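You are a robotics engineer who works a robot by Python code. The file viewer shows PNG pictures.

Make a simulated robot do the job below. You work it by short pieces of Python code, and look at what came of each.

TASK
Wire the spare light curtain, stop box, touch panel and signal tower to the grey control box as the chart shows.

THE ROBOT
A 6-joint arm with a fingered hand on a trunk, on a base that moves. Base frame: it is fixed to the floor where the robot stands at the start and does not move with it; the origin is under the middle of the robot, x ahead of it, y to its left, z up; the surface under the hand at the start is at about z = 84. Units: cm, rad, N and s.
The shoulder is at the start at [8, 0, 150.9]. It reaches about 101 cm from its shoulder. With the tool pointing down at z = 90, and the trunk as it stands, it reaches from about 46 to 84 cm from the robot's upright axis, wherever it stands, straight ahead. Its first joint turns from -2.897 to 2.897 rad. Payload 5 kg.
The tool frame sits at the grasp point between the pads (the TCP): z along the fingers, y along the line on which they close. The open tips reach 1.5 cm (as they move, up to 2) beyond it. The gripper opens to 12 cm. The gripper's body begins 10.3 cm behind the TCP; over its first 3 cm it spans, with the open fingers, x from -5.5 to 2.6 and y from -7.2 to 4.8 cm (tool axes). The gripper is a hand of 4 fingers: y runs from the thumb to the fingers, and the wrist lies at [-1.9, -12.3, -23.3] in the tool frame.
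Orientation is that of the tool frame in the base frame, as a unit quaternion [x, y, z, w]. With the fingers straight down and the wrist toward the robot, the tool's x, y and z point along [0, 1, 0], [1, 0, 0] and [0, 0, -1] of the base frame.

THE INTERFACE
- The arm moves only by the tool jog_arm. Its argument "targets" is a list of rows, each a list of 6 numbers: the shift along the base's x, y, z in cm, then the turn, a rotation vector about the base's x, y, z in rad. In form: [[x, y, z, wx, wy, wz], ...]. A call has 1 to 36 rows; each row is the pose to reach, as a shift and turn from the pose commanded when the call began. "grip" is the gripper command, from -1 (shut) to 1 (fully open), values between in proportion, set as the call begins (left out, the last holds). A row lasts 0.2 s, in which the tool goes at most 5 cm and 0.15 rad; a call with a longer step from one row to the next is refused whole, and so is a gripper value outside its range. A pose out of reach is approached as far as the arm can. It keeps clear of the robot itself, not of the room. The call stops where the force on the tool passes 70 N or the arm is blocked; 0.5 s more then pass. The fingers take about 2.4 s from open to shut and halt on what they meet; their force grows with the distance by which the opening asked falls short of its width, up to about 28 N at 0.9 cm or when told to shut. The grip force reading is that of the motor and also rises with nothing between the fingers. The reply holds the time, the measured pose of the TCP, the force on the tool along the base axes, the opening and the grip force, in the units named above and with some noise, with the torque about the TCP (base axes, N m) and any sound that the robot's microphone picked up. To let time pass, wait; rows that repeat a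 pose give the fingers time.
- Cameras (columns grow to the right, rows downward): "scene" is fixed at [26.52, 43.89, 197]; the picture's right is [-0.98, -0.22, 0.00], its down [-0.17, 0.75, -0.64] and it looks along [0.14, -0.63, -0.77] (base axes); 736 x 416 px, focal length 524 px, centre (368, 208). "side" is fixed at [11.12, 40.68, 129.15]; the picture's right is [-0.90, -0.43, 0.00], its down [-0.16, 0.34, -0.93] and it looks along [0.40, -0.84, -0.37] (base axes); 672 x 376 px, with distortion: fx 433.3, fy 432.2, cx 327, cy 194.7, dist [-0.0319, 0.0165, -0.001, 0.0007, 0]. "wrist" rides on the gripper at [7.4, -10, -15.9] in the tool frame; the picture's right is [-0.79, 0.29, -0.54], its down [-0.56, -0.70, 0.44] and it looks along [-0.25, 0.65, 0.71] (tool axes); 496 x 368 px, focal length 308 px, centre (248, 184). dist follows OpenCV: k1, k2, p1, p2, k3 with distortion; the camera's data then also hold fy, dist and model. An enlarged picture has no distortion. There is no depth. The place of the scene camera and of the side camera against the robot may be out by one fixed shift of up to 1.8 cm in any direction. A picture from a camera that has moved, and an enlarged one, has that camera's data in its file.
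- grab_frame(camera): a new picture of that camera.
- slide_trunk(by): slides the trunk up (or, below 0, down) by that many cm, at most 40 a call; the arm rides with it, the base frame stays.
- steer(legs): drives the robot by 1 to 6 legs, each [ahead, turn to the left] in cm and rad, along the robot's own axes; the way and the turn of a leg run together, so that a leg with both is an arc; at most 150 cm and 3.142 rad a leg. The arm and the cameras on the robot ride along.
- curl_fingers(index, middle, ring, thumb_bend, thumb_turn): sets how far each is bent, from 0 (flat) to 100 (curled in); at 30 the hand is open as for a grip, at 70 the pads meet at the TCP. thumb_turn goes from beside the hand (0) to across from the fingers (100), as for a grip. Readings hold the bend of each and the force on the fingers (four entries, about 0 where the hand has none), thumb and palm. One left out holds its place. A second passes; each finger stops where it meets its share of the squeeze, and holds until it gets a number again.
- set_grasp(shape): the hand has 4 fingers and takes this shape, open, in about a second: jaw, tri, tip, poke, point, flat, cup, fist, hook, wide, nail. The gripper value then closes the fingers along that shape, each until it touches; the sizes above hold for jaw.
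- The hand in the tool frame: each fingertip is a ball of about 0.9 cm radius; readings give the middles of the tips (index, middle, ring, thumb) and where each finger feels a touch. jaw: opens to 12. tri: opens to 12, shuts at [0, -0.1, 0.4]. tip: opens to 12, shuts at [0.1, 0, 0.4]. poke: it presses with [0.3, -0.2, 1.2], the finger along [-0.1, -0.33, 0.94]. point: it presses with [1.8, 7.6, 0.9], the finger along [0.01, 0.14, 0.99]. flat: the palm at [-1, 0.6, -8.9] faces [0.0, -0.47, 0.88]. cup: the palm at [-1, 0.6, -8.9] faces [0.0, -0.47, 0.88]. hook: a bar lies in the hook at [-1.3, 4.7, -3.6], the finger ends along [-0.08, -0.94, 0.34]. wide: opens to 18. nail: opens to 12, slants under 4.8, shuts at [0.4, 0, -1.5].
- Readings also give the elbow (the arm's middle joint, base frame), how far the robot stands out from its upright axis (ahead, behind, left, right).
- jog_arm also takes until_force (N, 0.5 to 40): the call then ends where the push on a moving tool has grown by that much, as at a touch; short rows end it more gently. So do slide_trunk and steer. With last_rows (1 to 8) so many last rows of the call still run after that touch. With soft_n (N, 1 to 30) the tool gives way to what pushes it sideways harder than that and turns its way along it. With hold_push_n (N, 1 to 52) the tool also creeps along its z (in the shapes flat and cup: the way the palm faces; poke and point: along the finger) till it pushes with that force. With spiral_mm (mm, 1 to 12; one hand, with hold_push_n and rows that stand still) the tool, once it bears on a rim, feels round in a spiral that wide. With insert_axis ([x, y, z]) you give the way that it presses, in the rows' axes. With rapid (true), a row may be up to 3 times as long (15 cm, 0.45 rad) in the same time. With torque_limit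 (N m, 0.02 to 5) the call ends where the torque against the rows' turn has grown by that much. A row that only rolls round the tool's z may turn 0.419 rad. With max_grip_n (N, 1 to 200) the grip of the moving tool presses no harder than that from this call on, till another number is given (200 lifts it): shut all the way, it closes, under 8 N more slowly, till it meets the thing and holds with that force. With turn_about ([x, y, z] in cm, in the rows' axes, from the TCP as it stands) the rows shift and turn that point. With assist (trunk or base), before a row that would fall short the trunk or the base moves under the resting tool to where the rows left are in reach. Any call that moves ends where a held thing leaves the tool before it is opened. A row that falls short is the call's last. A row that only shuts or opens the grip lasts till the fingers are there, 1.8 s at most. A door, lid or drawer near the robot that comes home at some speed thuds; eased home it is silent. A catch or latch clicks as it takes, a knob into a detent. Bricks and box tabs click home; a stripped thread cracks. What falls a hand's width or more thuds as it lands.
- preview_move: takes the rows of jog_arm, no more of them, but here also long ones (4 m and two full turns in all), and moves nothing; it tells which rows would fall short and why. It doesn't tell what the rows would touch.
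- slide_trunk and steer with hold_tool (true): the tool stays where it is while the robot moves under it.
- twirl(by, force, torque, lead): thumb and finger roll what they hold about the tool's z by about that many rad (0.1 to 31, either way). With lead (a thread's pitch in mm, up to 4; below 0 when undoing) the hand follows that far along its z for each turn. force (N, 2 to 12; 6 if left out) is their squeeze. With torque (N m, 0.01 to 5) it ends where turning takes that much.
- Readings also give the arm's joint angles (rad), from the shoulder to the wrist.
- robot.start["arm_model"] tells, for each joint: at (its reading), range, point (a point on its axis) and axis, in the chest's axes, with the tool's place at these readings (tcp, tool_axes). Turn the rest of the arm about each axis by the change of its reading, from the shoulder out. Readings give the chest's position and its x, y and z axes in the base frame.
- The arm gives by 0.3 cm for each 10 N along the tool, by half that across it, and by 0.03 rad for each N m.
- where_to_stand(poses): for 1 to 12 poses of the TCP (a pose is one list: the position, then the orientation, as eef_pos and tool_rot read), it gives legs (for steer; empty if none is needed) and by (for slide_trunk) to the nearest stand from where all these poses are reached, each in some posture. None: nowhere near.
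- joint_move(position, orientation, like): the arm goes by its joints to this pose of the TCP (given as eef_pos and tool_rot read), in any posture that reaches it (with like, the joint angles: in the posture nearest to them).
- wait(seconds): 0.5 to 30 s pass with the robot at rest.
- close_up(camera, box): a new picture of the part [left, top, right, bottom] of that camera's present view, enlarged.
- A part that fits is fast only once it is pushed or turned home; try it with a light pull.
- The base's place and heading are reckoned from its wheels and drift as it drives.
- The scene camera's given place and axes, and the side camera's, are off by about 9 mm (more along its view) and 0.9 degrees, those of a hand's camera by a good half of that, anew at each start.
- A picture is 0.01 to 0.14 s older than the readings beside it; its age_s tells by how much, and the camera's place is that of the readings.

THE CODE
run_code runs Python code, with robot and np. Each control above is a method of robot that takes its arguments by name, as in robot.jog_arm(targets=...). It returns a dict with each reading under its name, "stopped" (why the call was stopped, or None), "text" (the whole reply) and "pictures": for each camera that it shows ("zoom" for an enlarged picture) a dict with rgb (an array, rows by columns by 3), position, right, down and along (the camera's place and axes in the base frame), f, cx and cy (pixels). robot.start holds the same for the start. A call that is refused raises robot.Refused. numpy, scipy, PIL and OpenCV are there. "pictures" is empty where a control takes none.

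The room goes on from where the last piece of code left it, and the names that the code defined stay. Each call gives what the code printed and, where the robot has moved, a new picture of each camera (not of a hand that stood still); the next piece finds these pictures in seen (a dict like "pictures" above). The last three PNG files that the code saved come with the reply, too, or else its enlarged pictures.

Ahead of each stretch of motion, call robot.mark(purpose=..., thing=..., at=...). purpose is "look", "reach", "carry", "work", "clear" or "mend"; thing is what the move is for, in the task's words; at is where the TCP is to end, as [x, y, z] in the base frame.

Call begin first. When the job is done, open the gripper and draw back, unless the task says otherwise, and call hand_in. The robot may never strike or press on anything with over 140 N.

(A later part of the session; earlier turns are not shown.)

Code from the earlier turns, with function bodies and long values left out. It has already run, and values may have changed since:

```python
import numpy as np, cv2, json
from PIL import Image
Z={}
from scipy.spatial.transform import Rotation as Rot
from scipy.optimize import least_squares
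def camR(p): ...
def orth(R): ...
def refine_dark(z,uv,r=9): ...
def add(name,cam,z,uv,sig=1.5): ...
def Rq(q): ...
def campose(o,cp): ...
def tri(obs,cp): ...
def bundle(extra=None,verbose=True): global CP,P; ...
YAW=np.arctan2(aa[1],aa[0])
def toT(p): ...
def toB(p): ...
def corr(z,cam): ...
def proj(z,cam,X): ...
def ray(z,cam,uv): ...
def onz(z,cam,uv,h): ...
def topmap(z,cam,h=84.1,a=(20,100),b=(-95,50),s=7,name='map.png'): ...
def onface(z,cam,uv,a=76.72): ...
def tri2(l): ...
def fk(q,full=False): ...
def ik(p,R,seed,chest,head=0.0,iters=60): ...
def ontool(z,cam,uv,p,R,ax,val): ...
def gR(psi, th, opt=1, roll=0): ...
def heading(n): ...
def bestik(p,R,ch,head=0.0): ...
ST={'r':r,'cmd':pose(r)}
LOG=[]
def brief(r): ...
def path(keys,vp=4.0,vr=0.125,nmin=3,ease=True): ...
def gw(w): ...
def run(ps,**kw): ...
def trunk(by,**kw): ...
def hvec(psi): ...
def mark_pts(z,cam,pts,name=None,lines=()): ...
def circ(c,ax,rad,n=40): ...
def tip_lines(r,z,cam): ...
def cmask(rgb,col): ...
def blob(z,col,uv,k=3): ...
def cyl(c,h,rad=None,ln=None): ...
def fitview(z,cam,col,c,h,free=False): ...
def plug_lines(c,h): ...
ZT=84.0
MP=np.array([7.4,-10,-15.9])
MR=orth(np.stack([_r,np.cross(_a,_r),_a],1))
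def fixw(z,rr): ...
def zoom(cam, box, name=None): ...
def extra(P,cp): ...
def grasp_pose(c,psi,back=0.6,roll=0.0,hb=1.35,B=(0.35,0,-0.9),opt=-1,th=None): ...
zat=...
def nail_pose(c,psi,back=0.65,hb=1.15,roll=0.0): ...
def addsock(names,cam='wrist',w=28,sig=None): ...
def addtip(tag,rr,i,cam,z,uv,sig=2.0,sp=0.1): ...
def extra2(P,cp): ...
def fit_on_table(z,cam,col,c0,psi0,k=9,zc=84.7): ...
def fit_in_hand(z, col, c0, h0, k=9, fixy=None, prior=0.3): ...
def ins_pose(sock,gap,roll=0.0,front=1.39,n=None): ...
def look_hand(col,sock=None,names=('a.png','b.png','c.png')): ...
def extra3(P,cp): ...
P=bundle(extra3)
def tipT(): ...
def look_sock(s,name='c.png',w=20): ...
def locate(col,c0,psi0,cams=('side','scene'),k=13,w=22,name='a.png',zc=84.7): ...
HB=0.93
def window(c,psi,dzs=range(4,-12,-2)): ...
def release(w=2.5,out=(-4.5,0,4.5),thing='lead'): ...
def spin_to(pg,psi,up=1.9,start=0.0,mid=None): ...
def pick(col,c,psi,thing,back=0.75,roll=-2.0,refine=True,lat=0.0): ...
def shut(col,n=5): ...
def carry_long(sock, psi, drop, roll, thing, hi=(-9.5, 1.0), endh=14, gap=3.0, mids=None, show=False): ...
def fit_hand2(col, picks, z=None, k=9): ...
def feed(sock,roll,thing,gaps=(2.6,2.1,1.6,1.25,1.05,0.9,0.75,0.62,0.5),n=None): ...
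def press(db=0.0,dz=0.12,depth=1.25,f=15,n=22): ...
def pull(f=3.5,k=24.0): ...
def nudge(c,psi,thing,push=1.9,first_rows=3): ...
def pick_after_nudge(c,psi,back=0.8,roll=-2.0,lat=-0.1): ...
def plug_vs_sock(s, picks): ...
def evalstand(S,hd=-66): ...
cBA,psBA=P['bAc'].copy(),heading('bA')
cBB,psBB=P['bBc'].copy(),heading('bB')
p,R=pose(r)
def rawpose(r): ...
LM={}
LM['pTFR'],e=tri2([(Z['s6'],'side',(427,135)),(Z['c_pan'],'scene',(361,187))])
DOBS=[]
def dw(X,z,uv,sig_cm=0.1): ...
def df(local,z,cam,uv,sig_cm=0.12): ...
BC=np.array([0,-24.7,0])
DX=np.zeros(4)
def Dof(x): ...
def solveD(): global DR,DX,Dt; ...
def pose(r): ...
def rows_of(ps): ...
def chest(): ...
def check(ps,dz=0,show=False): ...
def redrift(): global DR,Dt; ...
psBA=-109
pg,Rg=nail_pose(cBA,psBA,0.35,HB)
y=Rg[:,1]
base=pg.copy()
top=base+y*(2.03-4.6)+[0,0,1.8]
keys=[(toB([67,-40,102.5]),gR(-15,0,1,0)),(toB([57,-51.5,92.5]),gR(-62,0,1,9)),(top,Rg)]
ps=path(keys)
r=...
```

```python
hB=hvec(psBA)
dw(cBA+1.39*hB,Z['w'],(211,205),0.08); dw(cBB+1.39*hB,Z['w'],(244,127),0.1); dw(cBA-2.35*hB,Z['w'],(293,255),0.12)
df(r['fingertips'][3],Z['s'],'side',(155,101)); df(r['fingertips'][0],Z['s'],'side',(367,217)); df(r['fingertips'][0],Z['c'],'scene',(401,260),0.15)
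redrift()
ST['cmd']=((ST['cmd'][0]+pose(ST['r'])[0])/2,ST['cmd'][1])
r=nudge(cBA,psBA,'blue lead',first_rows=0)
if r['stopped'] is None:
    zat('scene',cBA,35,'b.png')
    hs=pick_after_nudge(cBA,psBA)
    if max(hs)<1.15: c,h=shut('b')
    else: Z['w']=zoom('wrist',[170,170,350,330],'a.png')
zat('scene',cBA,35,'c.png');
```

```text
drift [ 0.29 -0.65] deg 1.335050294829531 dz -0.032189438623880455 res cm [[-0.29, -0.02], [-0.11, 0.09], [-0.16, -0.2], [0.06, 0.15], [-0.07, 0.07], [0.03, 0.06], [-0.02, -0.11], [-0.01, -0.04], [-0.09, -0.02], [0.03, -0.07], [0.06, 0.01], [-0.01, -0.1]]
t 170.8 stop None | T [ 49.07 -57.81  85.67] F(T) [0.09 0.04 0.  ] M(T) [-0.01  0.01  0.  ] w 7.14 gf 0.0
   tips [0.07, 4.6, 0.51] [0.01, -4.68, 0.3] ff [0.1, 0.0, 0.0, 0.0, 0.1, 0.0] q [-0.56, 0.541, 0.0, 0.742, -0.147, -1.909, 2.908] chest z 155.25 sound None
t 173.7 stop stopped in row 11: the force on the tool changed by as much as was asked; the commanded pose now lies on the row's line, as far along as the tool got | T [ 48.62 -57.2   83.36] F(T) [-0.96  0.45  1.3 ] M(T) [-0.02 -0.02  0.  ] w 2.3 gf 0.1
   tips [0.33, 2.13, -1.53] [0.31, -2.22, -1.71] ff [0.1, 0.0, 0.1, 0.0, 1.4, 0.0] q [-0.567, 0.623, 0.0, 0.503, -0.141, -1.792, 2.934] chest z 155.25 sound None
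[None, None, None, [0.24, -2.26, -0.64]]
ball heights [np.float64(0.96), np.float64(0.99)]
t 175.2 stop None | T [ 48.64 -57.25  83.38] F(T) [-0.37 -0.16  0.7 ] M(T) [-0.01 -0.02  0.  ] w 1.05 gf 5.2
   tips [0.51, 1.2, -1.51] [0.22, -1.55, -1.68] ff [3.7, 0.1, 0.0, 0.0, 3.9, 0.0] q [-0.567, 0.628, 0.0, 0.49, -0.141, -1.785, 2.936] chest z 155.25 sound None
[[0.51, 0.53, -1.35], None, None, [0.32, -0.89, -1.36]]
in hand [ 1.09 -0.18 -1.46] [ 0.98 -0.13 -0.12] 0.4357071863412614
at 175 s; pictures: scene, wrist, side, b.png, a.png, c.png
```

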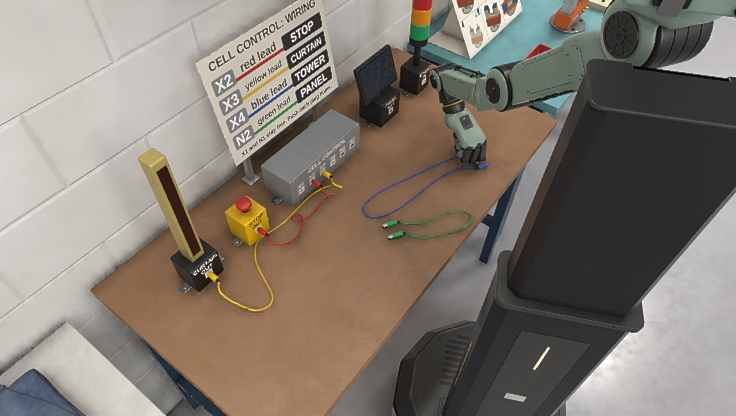

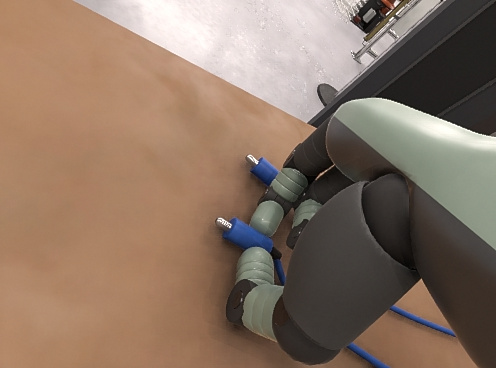

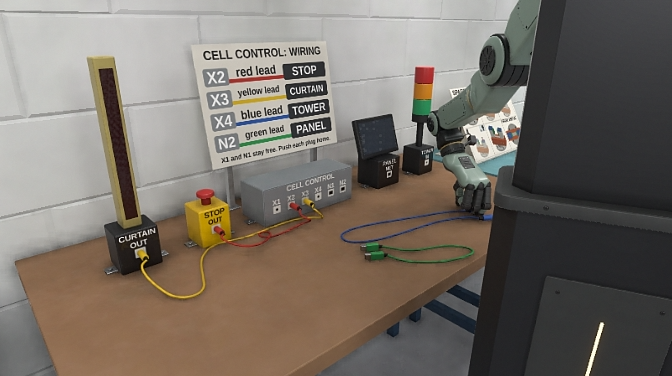

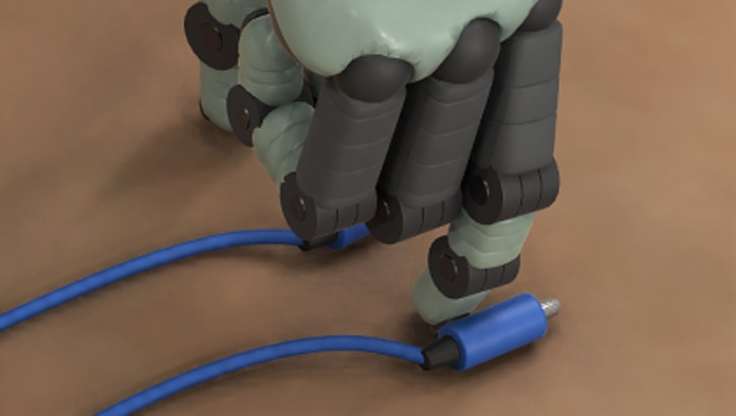

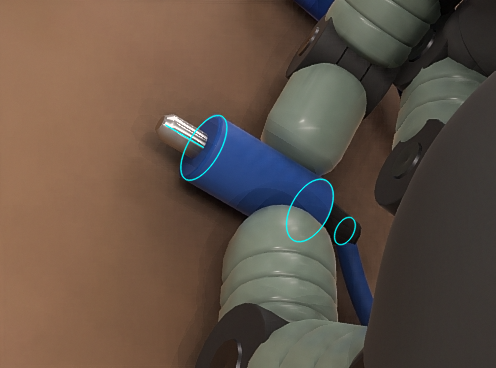

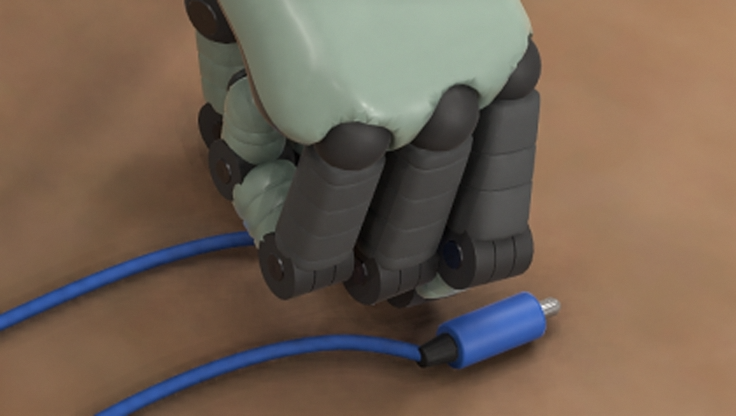

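```python
HP={'c':np.array([1.08,-0.2,-1.33]),'h':np.array([1.0,-0.07,-0.02])}; HP['h']/=np.linalg.norm(HP['h'])
ROLL=20
pi,Ri=ins_pose(P['X4'],3.0,ROLL); p0,R0=ST['cmd']
keys=[(p0+[0,0,1.5],R0),(toB([52,-58.5,88]),gR(-80,0,1,4)),(toB([61,-52,90.5]),gR(-35,0,1,12)),(toB([66,-37,90]),gR(-5,0,1,18)),(toB([67.5,-28.5,87.8]),Ri),(pi,Ri)]
ps=path(keys,vp=3.0); w=check(ps); 
q,e=ik(*ins_pose(P['X4'],-0.8,ROLL),[-1.3,0.6,0,0.9,-0.6,-1.4,1.7],*chest(),iters=200); print(q,e)
if w<0.3 and e<0.1:
    robot.mark(purpose='carry',thing='blue lead',at=pi.tolist())
    r=run(ps); print(r.get('touch')); look_hand('b',P['X4'])
else: check(ps,show=True)
```

```text
rows 23 ik worst 0.01 q end [-1.24  0.53  0.    0.89 -0.29 -1.52  1.77] min [-1.24  0.32  0.    0.6  -0.42 -1.95  1.61] max [-0.57  0.59  0.    1.32 -0.14 -1.52  2.93]
[-1.24  0.7   0.    0.57 -0.29 -1.37  1.81] 0.008812124327493656
t 180.3 stop None | T [ 71.19 -26.98  86.72] F(T) [-0.35  0.28  0.  ] M(T) [-0.01 -0.01  0.01] w 0.98 gf 5.2
   tips [0.51, 1.2, -1.51] [0.22, -1.55, -1.68] ff [3.3, 0.0, 0.0, 0.0, 3.2, 0.1] q [-1.244, 0.527, 0.0, 0.89, -0.284, -1.51, 1.775] chest z 155.25 sound None
[[0.47, 0.51, -1.37], None, None, [0.41, -0.83, -1.51]]
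at 180 s; pictures: scene, wrist, side, a.png, b.png, c.png
```

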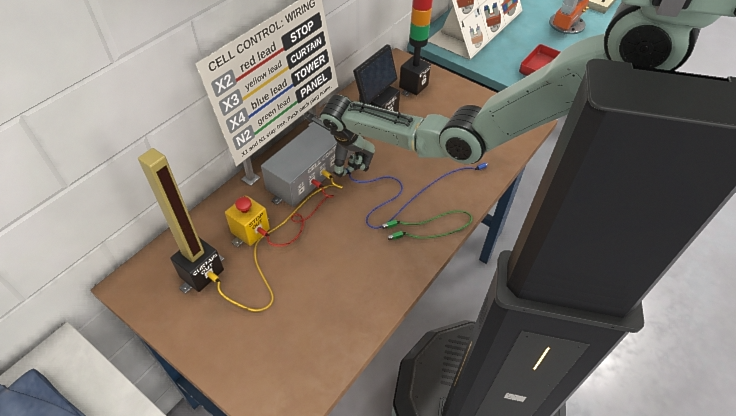

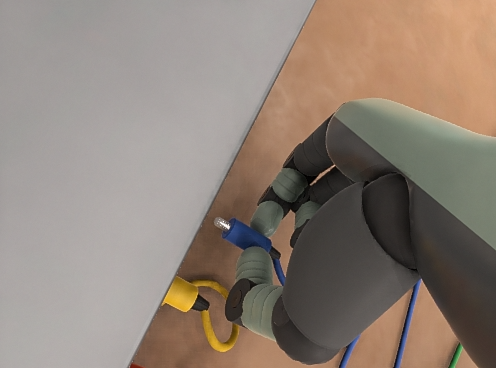

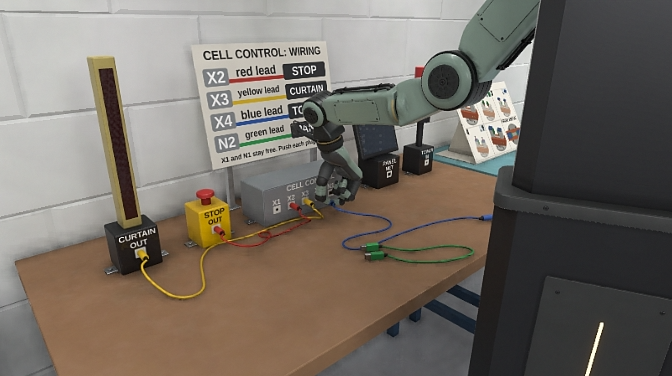

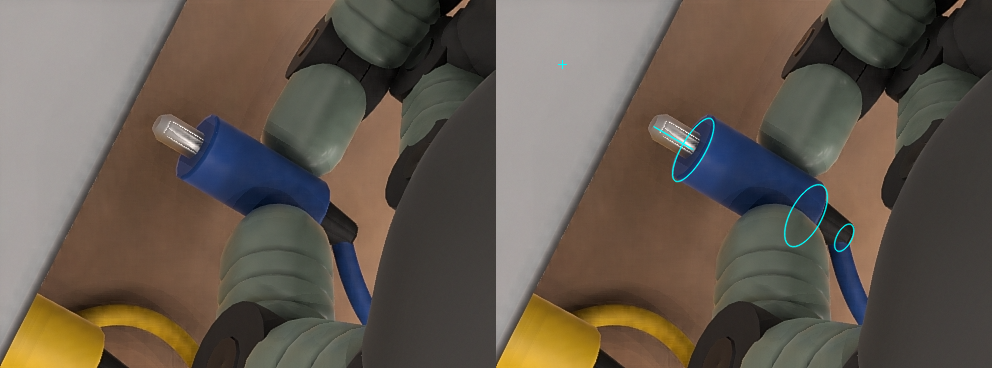

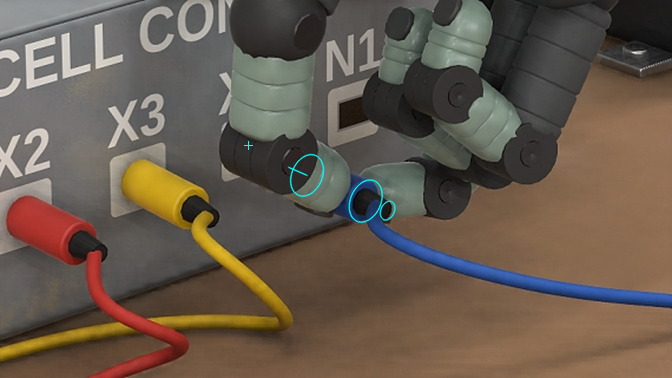

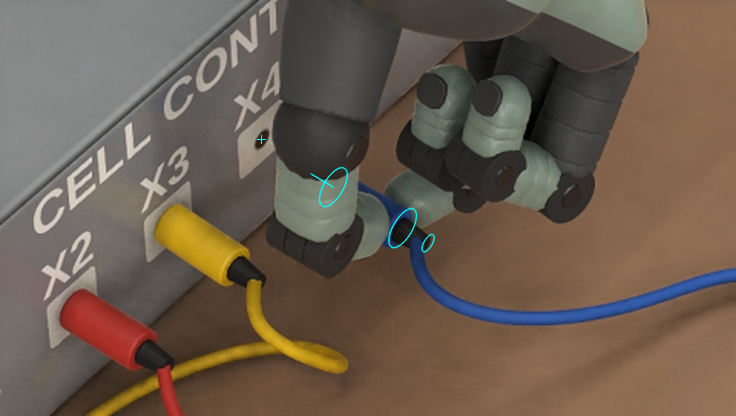

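```python
HP=fit_hand2('b',[(Z['s'],'side',-1.39,(363,203),2.0),(Z['c'],'scene',-1.39,(400,231),2.0),(Z['s'],'side',-2.3,(384,212),2.5),(Z['c'],'scene',-2.3,(423,245),2.5),(Z['w'],'wrist',2.36,(155,123),2)])
print('cmd',toT(ST['cmd'][0]),'meas',toT(pose(ST['r'])[0]),'tip-socket',tipT()-toT(P['X4']))
ST['cmd']=((ST['cmd'][0]+pose(ST['r'])[0])/2,ST['cmd'][1])
P['X4a']=P['X4']+toB([0,-0.03,0.1])
r=feed('X4a',ROLL,'blue lead'); print('cmd',toT(ST['cmd'][0])); look_sock('X4')
```

```text
in hand [ 1.09 -0.18 -1.31] [ 1.   -0.05 -0.04] cost 13.1
cmd [ 71.2  -27.13  86.83] meas [ 71.19 -26.98  86.72] tip-socket [-2.03  0.06 -0.1 ]
t 182.5 stop None | T [ 73.59 -27.44  86.94] F(T) [-2.01  0.09 -0.4 ] M(T) [-0.02 -0.05 -0.04] w 0.97 gf 5.0
   tips [0.51, 1.2, -1.51] [0.39, -1.54, -1.78] ff [3.1, 0.0, 0.0, 0.0, 2.7, 0.0] q [-1.232, 0.632, 0.0, 0.709, -0.286, -1.438, 1.761] chest z 155.25 sound None
tip-socket [ 0.39 -0.29 -0.02] None
cmd [ 73.66 -27.17  86.98]
at 183 s; pictures: scene, wrist, side, c.png
```

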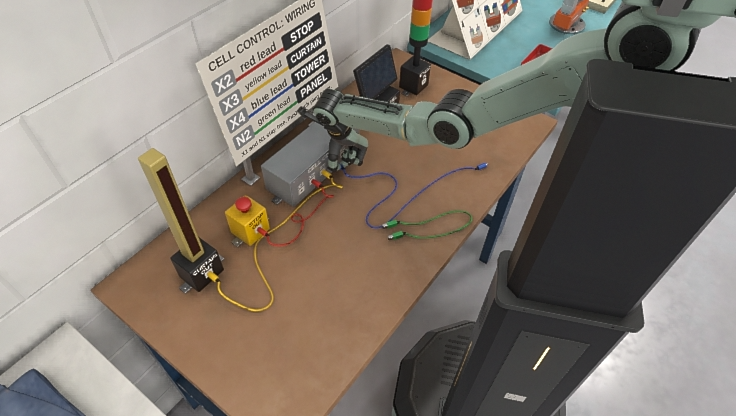

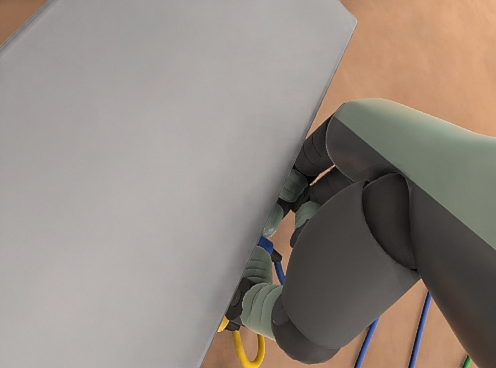

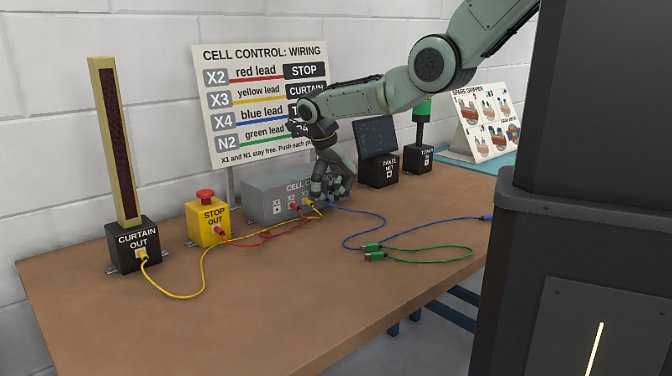

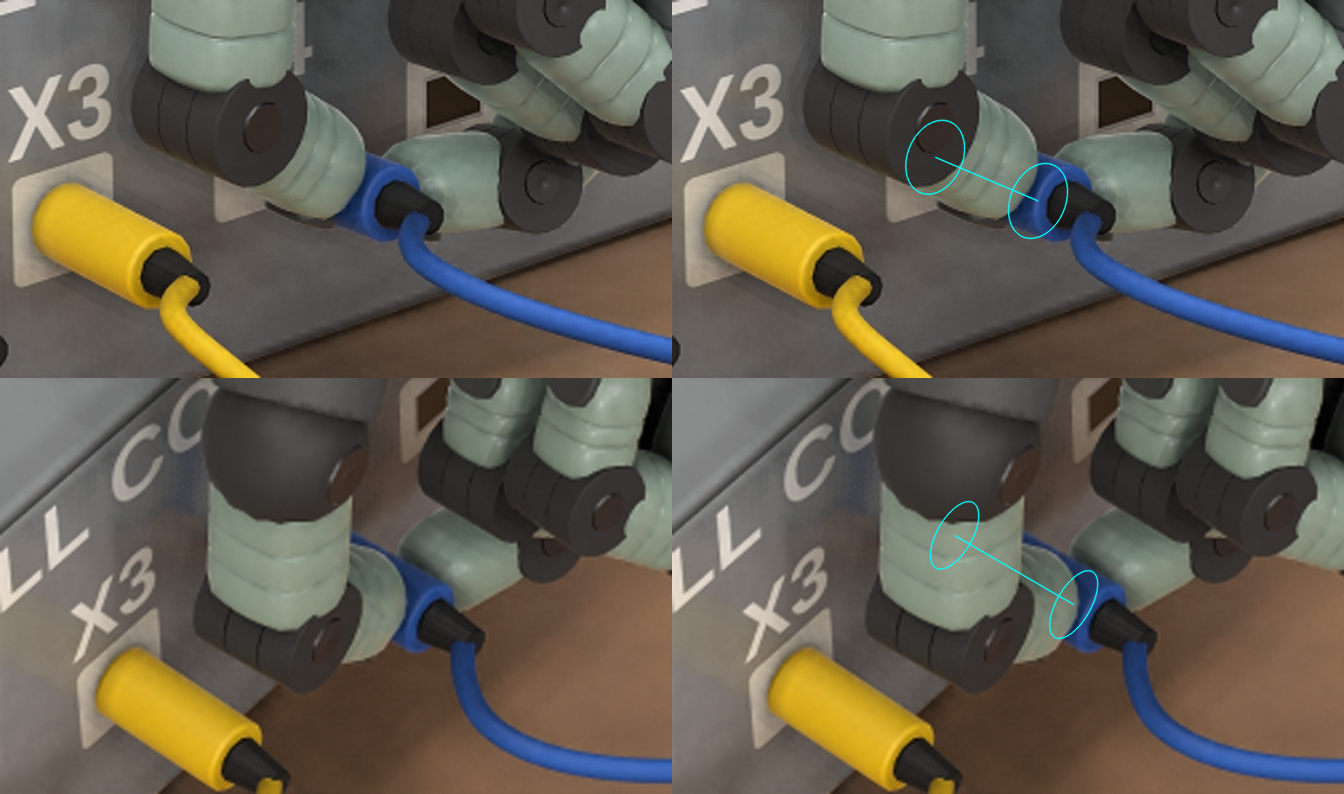

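```python
plug_vs_sock('X4',[(Z['s2'],'side',-1.39,(393,203)),(Z['c2'],'scene',-1.39,(430,238)),(Z['s2'],'side',-2.33,(429,217)),(Z['c2'],'scene',-2.33,(474,265))]);
```

```text
tip [0.21 0.1  0.28] front [-0.76  0.09  0.26] rear [-3.54  0.06  0.22] cost 1.0
at 183 s; pictures: none, as the robot has not moved
```

```python
r=press(db=0.05,dz=-0.03,depth=1.25); print('tip-socket',tipT()-toT(P['X4'])); look_sock('X4',name='a.png')
if r.get('heard') and 'snap' in str(r['heard']):
    r=pull(f=6); look_sock('X4')
```

```text
t 184.9 stop None | T [ 74.36 -27.27  86.76] F(T) [-12.09  -3.09   1.2 ] M(T) [ 0.02 -0.31 -0.29] w 0.63 gf 22.2
   tips [0.51, 1.17, -1.31] [0.2, -1.43, -1.86] ff [23.6, 0.0, 0.0, 0.0, 19.1, 0.0] q [-1.23, 0.686, 0.0, 0.604, -0.288, -1.393, 1.778] chest z 155.16 sound None
heard snap [[0.33, 0.66, -1.16], None, None, [0.09, -0.65, -1.3]]
tip-socket [ 1.17 -0.17 -0.11]
t 185.8 stop None | T [ 74.3  -27.1   86.94] F(T) [ 1.82 -1.38  1.  ] M(T) [ 0.    0.04 -0.03] w 0.68 gf 12.7
   tips [0.58, 1.06, -1.47] [0.36, -1.51, -1.63] ff [12.2, 0.0, 0.1, 0.1, 12.0, 0.0] q [-1.232, 0.658, 0.0, 0.663, -0.286, -1.417, 1.768] chest z 155.15 sound None
mean None None
at 186 s; pictures: scene, wrist, side, a.png, c.png
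```

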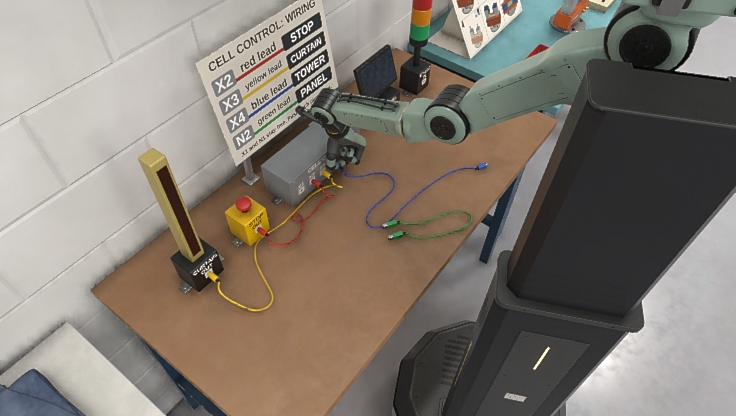

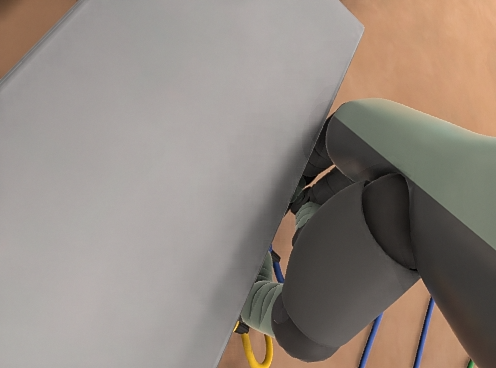

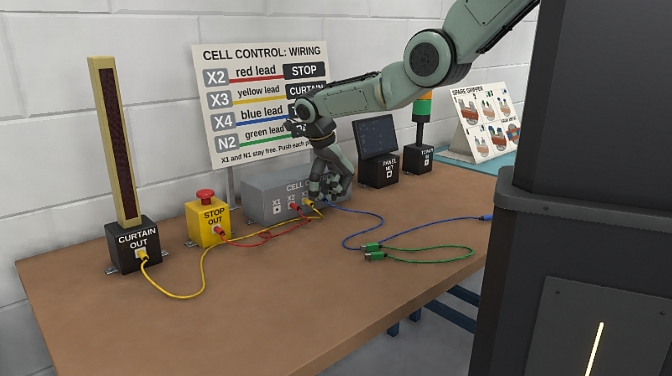

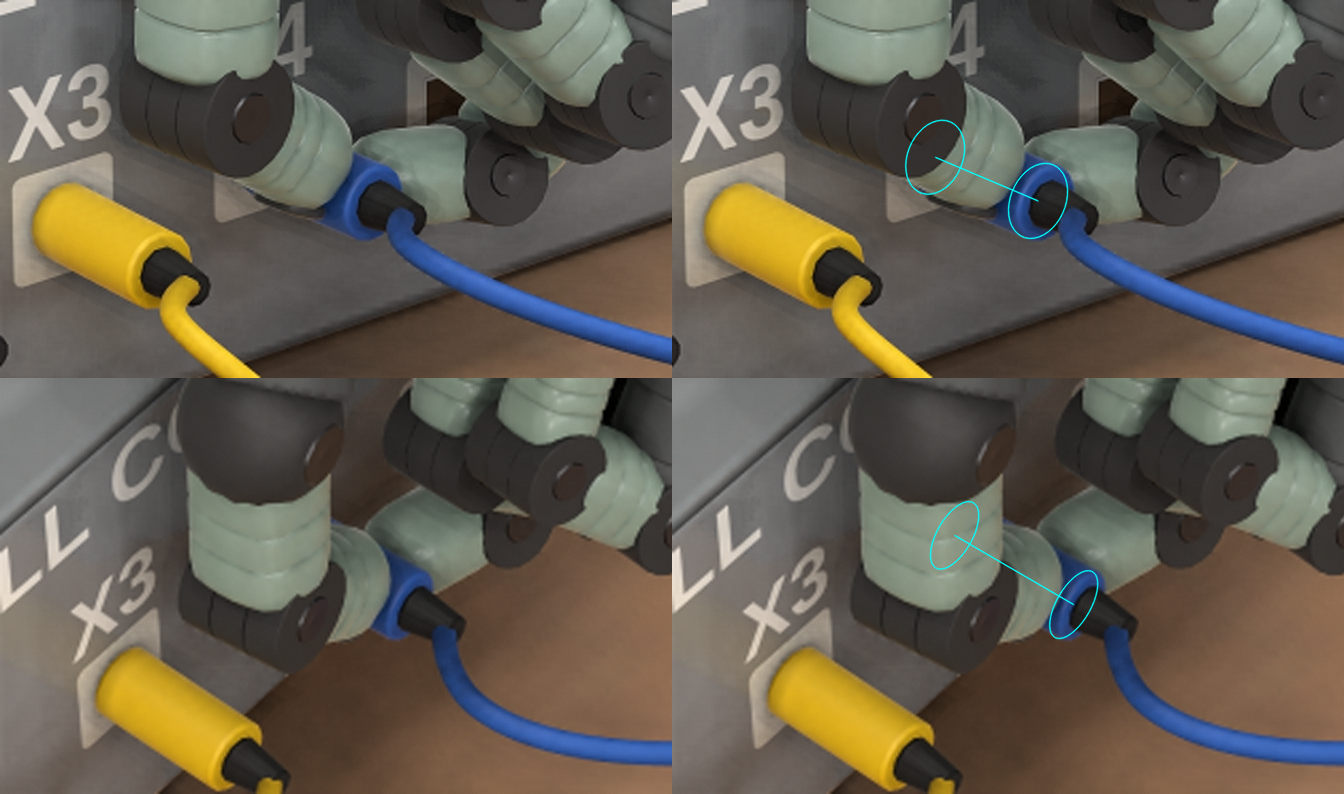

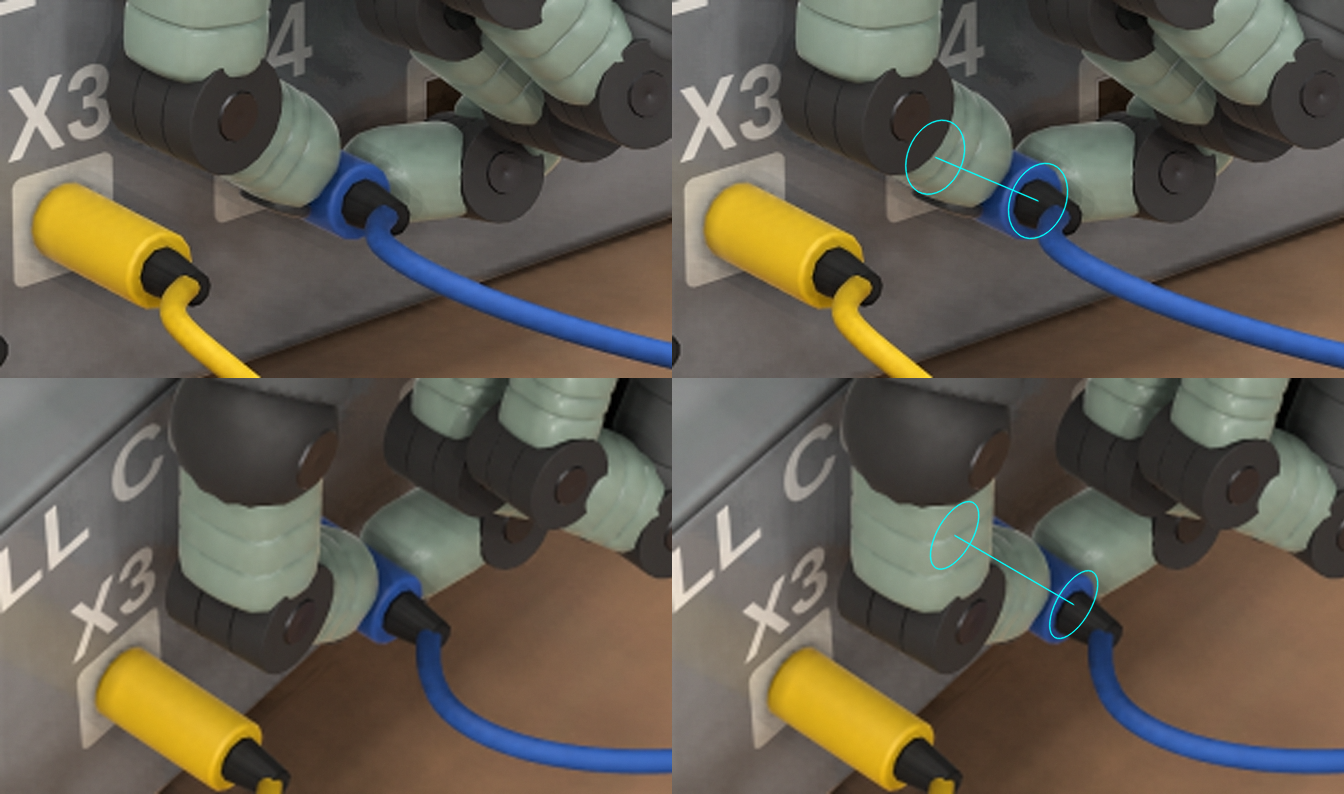

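```python
r=release(w=2.3,thing='blue lead',out=(-5,0,3.5)); print(r.get('heard'))
c0=onz(robot.start['pictures']['scene'],'scene',(483,166),84.75)
Z['cb']=zat('scene',c0,22); Z['sb']=zat('side',c0,22)
Image.fromarray(np.vstack([Z['sb']['rgb'],Z['cb']['rgb'][:,:672]])).save('a.png')
topmap(robot.grab_frame(camera='scene')['pictures']['scene'],'scene',a=(30,85),b=(-85,25),s=9,name='b.png')
look_sock('X4')
```

```text
t 188.2 stop None | T [ 69.13 -27.31  90.51] F(T) [0.1  0.26 0.1 ] M(T) [-0.01 -0.03  0.02] w 2.38 gf 0.0
   tips [0.36, 2.19, -1.4] [0.22, -2.17, -1.71] ff [0.0, 0.0, 0.1, 0.0, 0.0, 0.0] q [-1.243, 0.442, 0.0, 1.143, -0.286, -1.674, 1.703] chest z 155.17 sound None
None
at 188 s; pictures: scene, wrist, side, a.png, b.png, c.png
```

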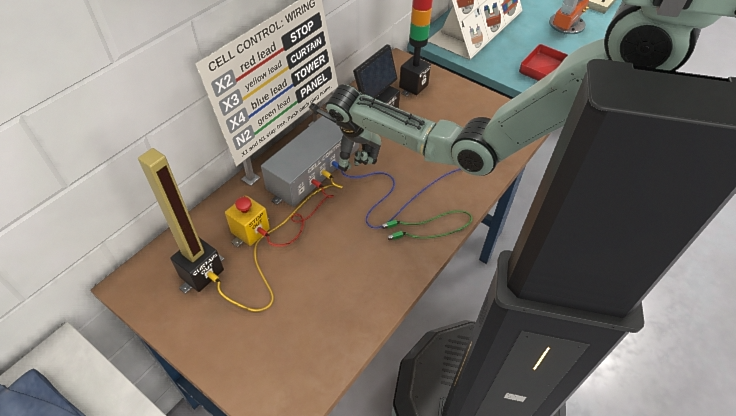

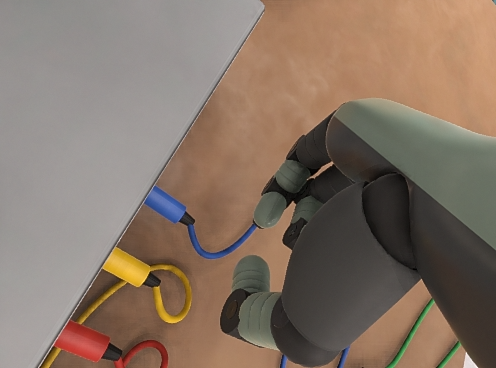

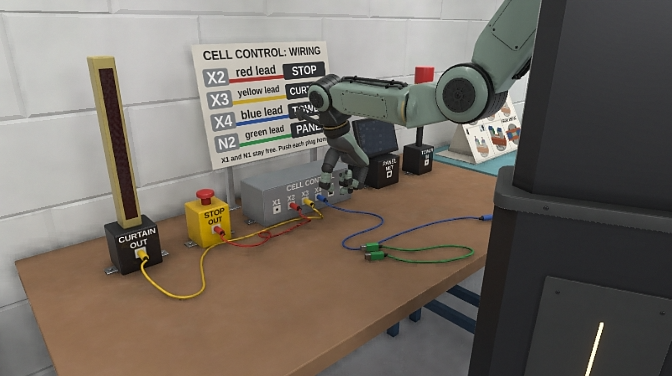

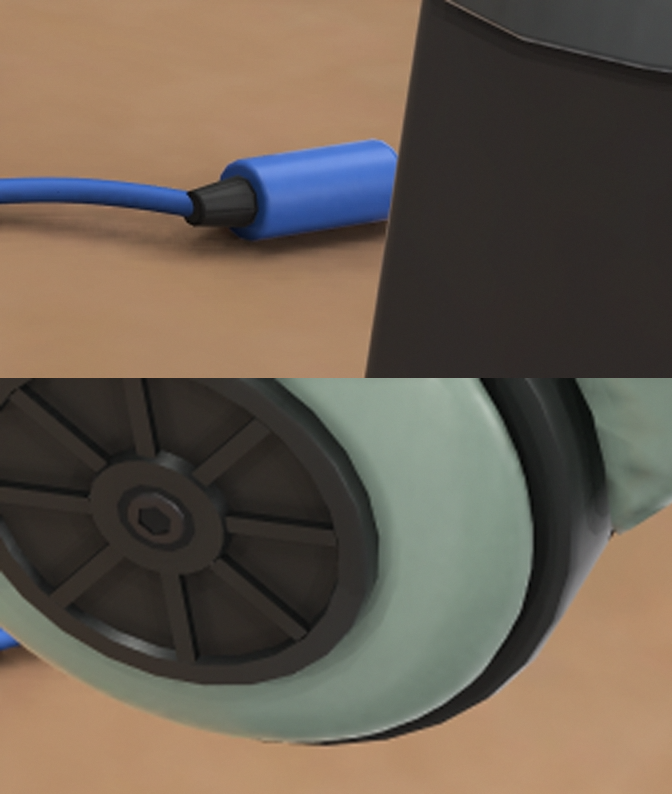

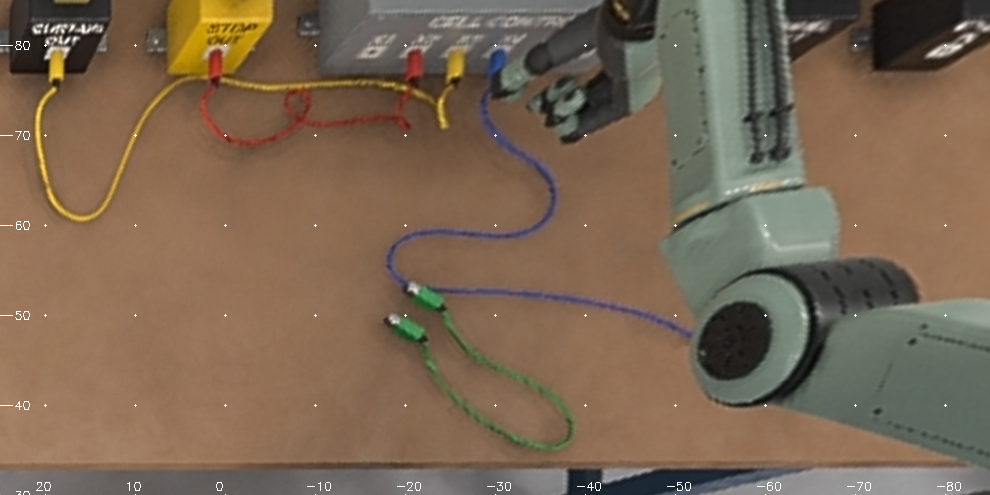

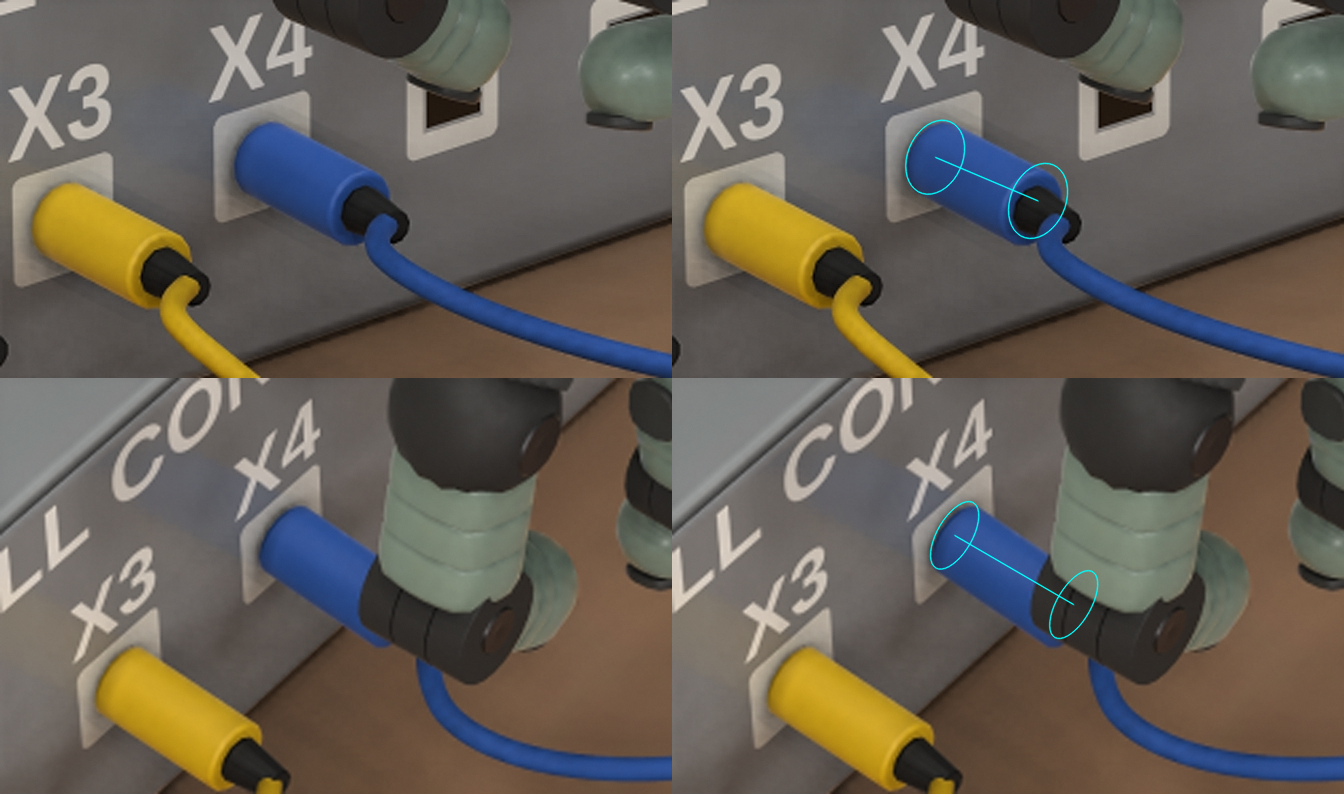

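```python
a=onz(Z['sb'],'side',(195,207),84.75); b=onz(Z['sb'],'side',(243,199),84.75); c=onz(Z['sb'],'side',(383,179),84.75)
print(toT(a),toT(b),toT(c)); d=toT(c-a); print(np.degrees(np.arctan2(d[1],d[0])))
zz=LOG[-2]['pictures']; print(zz.keys())
f=lambda x: np.r_[np.concatenate([proj(Z['sb'],'side',np.array([x[0],x[1],84.75])+s*hvec(x[2]))[0]-uv for s,uv in ((-2.33,(195,207)),(-1.39,(243,199)))]),(proj(Z['sb'],'side',cyl(np.array([x[0],x[1],84.75]),hvec(x[2])))[:,1].min()-140)]
s=least_squares(f,[*c0[:2],-115]); cBB=np.array([*s.x[:2],84.75]); psBB=s.x[2]; print(toT(cBB),psBB,s.fun)
mark_pts(Z['sb'],'side',[],'a.png',plug_lines(cBB,hvec(psBB)))
for ps_ in (psBB,psBB+4,psBB+8):
  for up in (0,1.7):
    pg,Rg=nail_pose(cBB,ps_,0.8,HB+up,roll=-2); q,e=ik(pg,Rg,[-0.6,0.5,0,0.9,-0.1,-1.9,2.8],*chest(),iters=200); print(round(ps_),up,q,round(e,2))
```

```text
[ 43.97 -53.9   84.75] [ 43.61 -54.81  84.75] [ 42.47 -57.36  84.75]
-113.3720483296708
dict_keys([])
[ 43.04 -56.05  84.75] -113.77079188301946 [ 0.29 -0.54 -0.3   0.58 -0.03]
-114 0 [-0.53  0.39  0.    0.92 -0.12 -1.97  2.96] 0.0
-114 1.7 [-0.53  0.37  0.    1.   -0.12 -2.01  2.95] 1.27
-110 0 [-0.55  0.37  0.    0.94 -0.16 -1.98  2.9 ] 0.0
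-110 1.7 [-0.55  0.35  0.    1.02 -0.16 -2.01  2.89] 1.25
-106 0 [-0.57  0.36  0.    0.96 -0.19 -1.97  2.84] 0.0
-106 1.7 [-0.57  0.34  0.    1.04 -0.2  -2.01  2.83] 1.17
at 188 s; pictures: a.png
```

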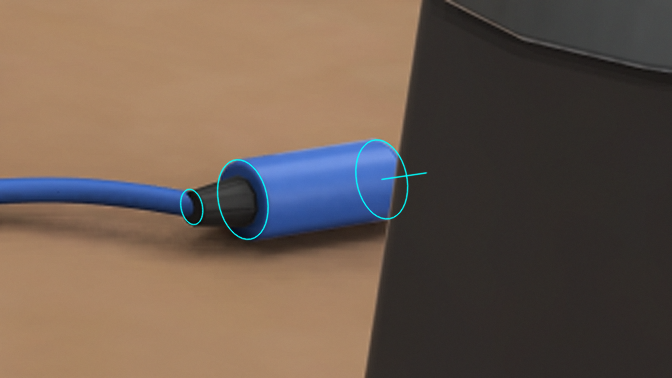

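```python
psi=-113
pg,Rg=nail_pose(cBB,psi,0.8,HB+1.6,roll=1.5)
keys=[(toB([57,-45,90.5]),gR(-50,0,1,15)),(toB([45.5,-54,87.2]),gR(-98,0,1,8)),(pg,Rg)]
ps=path(keys)
robot.mark(purpose='reach',thing='blue lead',at=nail_pose(cBB,psi,0.8,HB)[0].tolist())
if check(ps)<0.3:
    r=run(ps)
    Z['w']=zoom('wrist',[170,170,350,330]); mark_pts(Z['w'],'wrist',[],'b.png',plug_lines(cBB,hvec(psBB))+tip_lines(r,Z['w'],'wrist'))
    c2,ps2,e=fit_on_table(Z['w'],'wrist','b',cBB,psBB,zc=84.72); print(toT(c2),ps2,e)
    if np.linalg.norm(c2-cBB)<0.5 and e<5:
        pick('b',(c2+cBB)/2,psi,'blue lead',back=0.8,roll=-1.5,refine=False)
        if ST['r']['stopped'] and pose(ST['r'])[0][2]<83.6: c,h=shut('b')
else: check(ps,show=True)
```

```text
rows 18 ik worst 1.08 q end [-0.53  0.32  0.    1.1  -0.12 -2.01  2.93] min [-1.23  0.21  0.    1.1  -0.32 -2.01  1.72] max [-0.53  0.43  0.    1.45 -0.12 -1.7   2.93]
[ 68.52 -28.24  90.45] [-1.23  0.43  0.    1.16 -0.29 -1.7   1.72] 0.0
[ 67.17 -30.59  90.47] [-1.19  0.4   0.    1.21 -0.3  -1.73  1.77] 0.0
[ 65.39 -33.59  90.48] [-1.14  0.36  0.    1.28 -0.3  -1.77  1.83] 0.0
[ 63.62 -36.4   90.49] [-1.09  0.32  0.    1.33 -0.31 -1.8   1.9 ] 0.0
[ 61.86 -39.01  90.5 ] [-1.05  0.29  0.    1.37 -0.32 -1.83  1.96] 0.0
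[ 60.12 -41.39  90.5 ] [-1.    0.27  0.    1.4  -0.32 -1.86  2.03] 0.0
[ 58.39 -43.5   90.5 ] [-0.95  0.25  0.    1.43 -0.32 -1.89  2.11] 0.0
[ 56.68 -45.32  90.5 ] [-0.91  0.23  0.    1.45 -0.32 -1.92  2.18] 0.0
[ 54.9  -47.01  90.36] [-0.87  0.22  0.    1.45 -0.31 -1.95  2.25] 0.0
[ 53.06 -48.62  90.04] [-0.82  0.22  0.    1.45 -0.3  -1.97  2.32] 0.0
[ 51.23 -50.1   89.59] [-0.77  0.21  0.    1.44 -0.28 -1.99  2.4 ] 0.0
[ 49.47 -51.43  89.02] [-0.72  0.21  0.    1.42 -0.27 -2.01  2.48] 0.04
[ 47.84 -52.57  88.39] [-0.68  0.21  0.    1.39 -0.25 -2.01  2.56] 0.42
[ 46.41 -53.48  87.72] [-0.63  0.22  0.    1.36 -0.22 -2.01  2.65] 0.64
[ 45.24 -54.14  87.03] [-0.6   0.23  0.    1.31 -0.19 -2.01  2.74] 0.88
[ 44.29 -54.62  86.12] [-0.57  0.27  0.    1.22 -0.16 -2.01  2.83] 1.08
[ 43.69 -54.88  85.33] [-0.54  0.3   0.    1.14 -0.14 -2.01  2.9 ] 0.83
[ 43.44 -54.96  84.95] [-0.53  0.32  0.    1.1  -0.12 -2.01  2.93] 0.62
rows 18 ik worst 1.08 q end [-0.53  0.32  0.    1.1  -0.12 -2.01  2.93] min [-1.23  0.21  0.    1.1  -0.32 -2.01  1.72] max [-0.53  0.43  0.    1.45 -0.12 -1.7   2.93]
at 188 s; pictures: none, as the robot has not moved
```

```python
pg,Rg=nail_pose(cBB,psi,0.8,HB+1.45,roll=4)
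keys=[(toB([57,-45,90]),gR(-50,0,1,18)),(toB([45.2,-54.2,86.9]),gR(-98,0,1,13)),(pg,Rg)]
ps=path(keys)
if check(ps)<0.3:
    r=run(ps)
    Z['w']=zoom('wrist',[170,170,350,330]); mark_pts(Z['w'],'wrist',[],'b.png',plug_lines(cBB,hvec(psBB))+tip_lines(r,Z['w'],'wrist'))
    c2,ps2,e=fit_on_table(Z['w'],'wrist','b',cBB,psBB,zc=84.72); print(toT(c2),ps2,e)
    if np.linalg.norm(c2-cBB)<0.5 and e<5:
        cc=(c2+cBB)/2
        ps=[nail_pose(cc,psi,0.8,HB+d,roll=ro) for d,ro in ((1.0,1.5),(0.55,-0.5),(0.3,-1.5),(0.12,-1.5),(0,-1.5),(-0.12,-1.5),(-0.24,-1.5),(-0.36,-1.5))]
        check(ps); r=run(ps,until_force=3.0); p,R=pose(r); hs=[round((p+R@np.array(r['fingertips'][i]))[2]-ZT,2) for i in (0,3)]; print(hs,r.get('touch'))
        if r['stopped'] and max(hs)<1.15: c,h=shut('b')
else: check(ps,show=True)
```

```text
rows 18 ik worst 0.0 q end [-0.53  0.29  0.    1.15 -0.12 -2.    2.93] min [-1.23  0.16  0.    1.15 -0.29 -2.01  1.72] max [-0.53  0.43  0.    1.49 -0.12 -1.69  2.93]
t 192.3 stop None | T [ 43.43 -55.04  84.66] F(T) [0.07 0.58 0.3 ] M(T) [0.01 0.01 0.04] w 2.38 gf 0.1
   tips [0.36, 2.19, -1.4] [0.22, -2.17, -1.71] ff [0.0, 0.1, 0.0, 0.0, 0.0, 0.0] q [-0.527, 0.281, 0.0, 1.159, -0.12, -2.0, 2.932] chest z 155.17 sound None
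[ 43.14 -56.27  84.72] -108.95779807927725 4.832095933758624
rows 8 ik worst 0.0 q end [-0.53  0.39  0.    0.91 -0.13 -1.96  2.95] min [-0.53  0.33  0.    0.91 -0.13 -2.    2.93] max [-0.53  0.39  0.    1.07 -0.12 -1.96  2.95]
t 194.0 stop stopped in row 6: the force on the tool changed by as much as was asked; the commanded pose now lies on the row's line, as far along as the tool got | T [ 43.39 -55.24  83.38] F(T) [0.73 0.33 0.3 ] M(T) [-0.04  0.    0.03] w 2.34 gf 0.0
   tips [0.45, 2.15, -1.51] [0.22, -2.17, -1.71] ff [0.7, 0.0, 0.0, 0.1, 0.0, 0.0] q [-0.532, 0.38, 0.0, 0.934, -0.129, -1.974, 2.946] chest z 155.17 sound None
[np.float64(0.95), np.float64(1.02)] [[0.89, 1.52, -0.55], None, None, None]
t 195.9 stop None | T [ 43.42 -55.16  83.38] F(T) [-0.71  0.12  2.6 ] M(T) [-0.05  0.01  0.05] w 0.8 gf 5.0
   tips [0.51, 1.12, -1.5] [0.36, -1.71, -1.71] ff [6.8, 0.0, 0.0, 0.0, 4.6, 0.0] q [-0.534, 0.377, 0.0, 0.937, -0.129, -1.974, 2.948] chest z 155.17 sound None
[[0.69, 0.51, -1.08], None, None, [0.27, -0.82, -1.53]]
in hand [ 1.18 -0.29 -1.42] [ 0.98 -0.17 -0.13] 0.3652802148837111
at 196 s; pictures: scene, wrist, side, b.png, a.png
```

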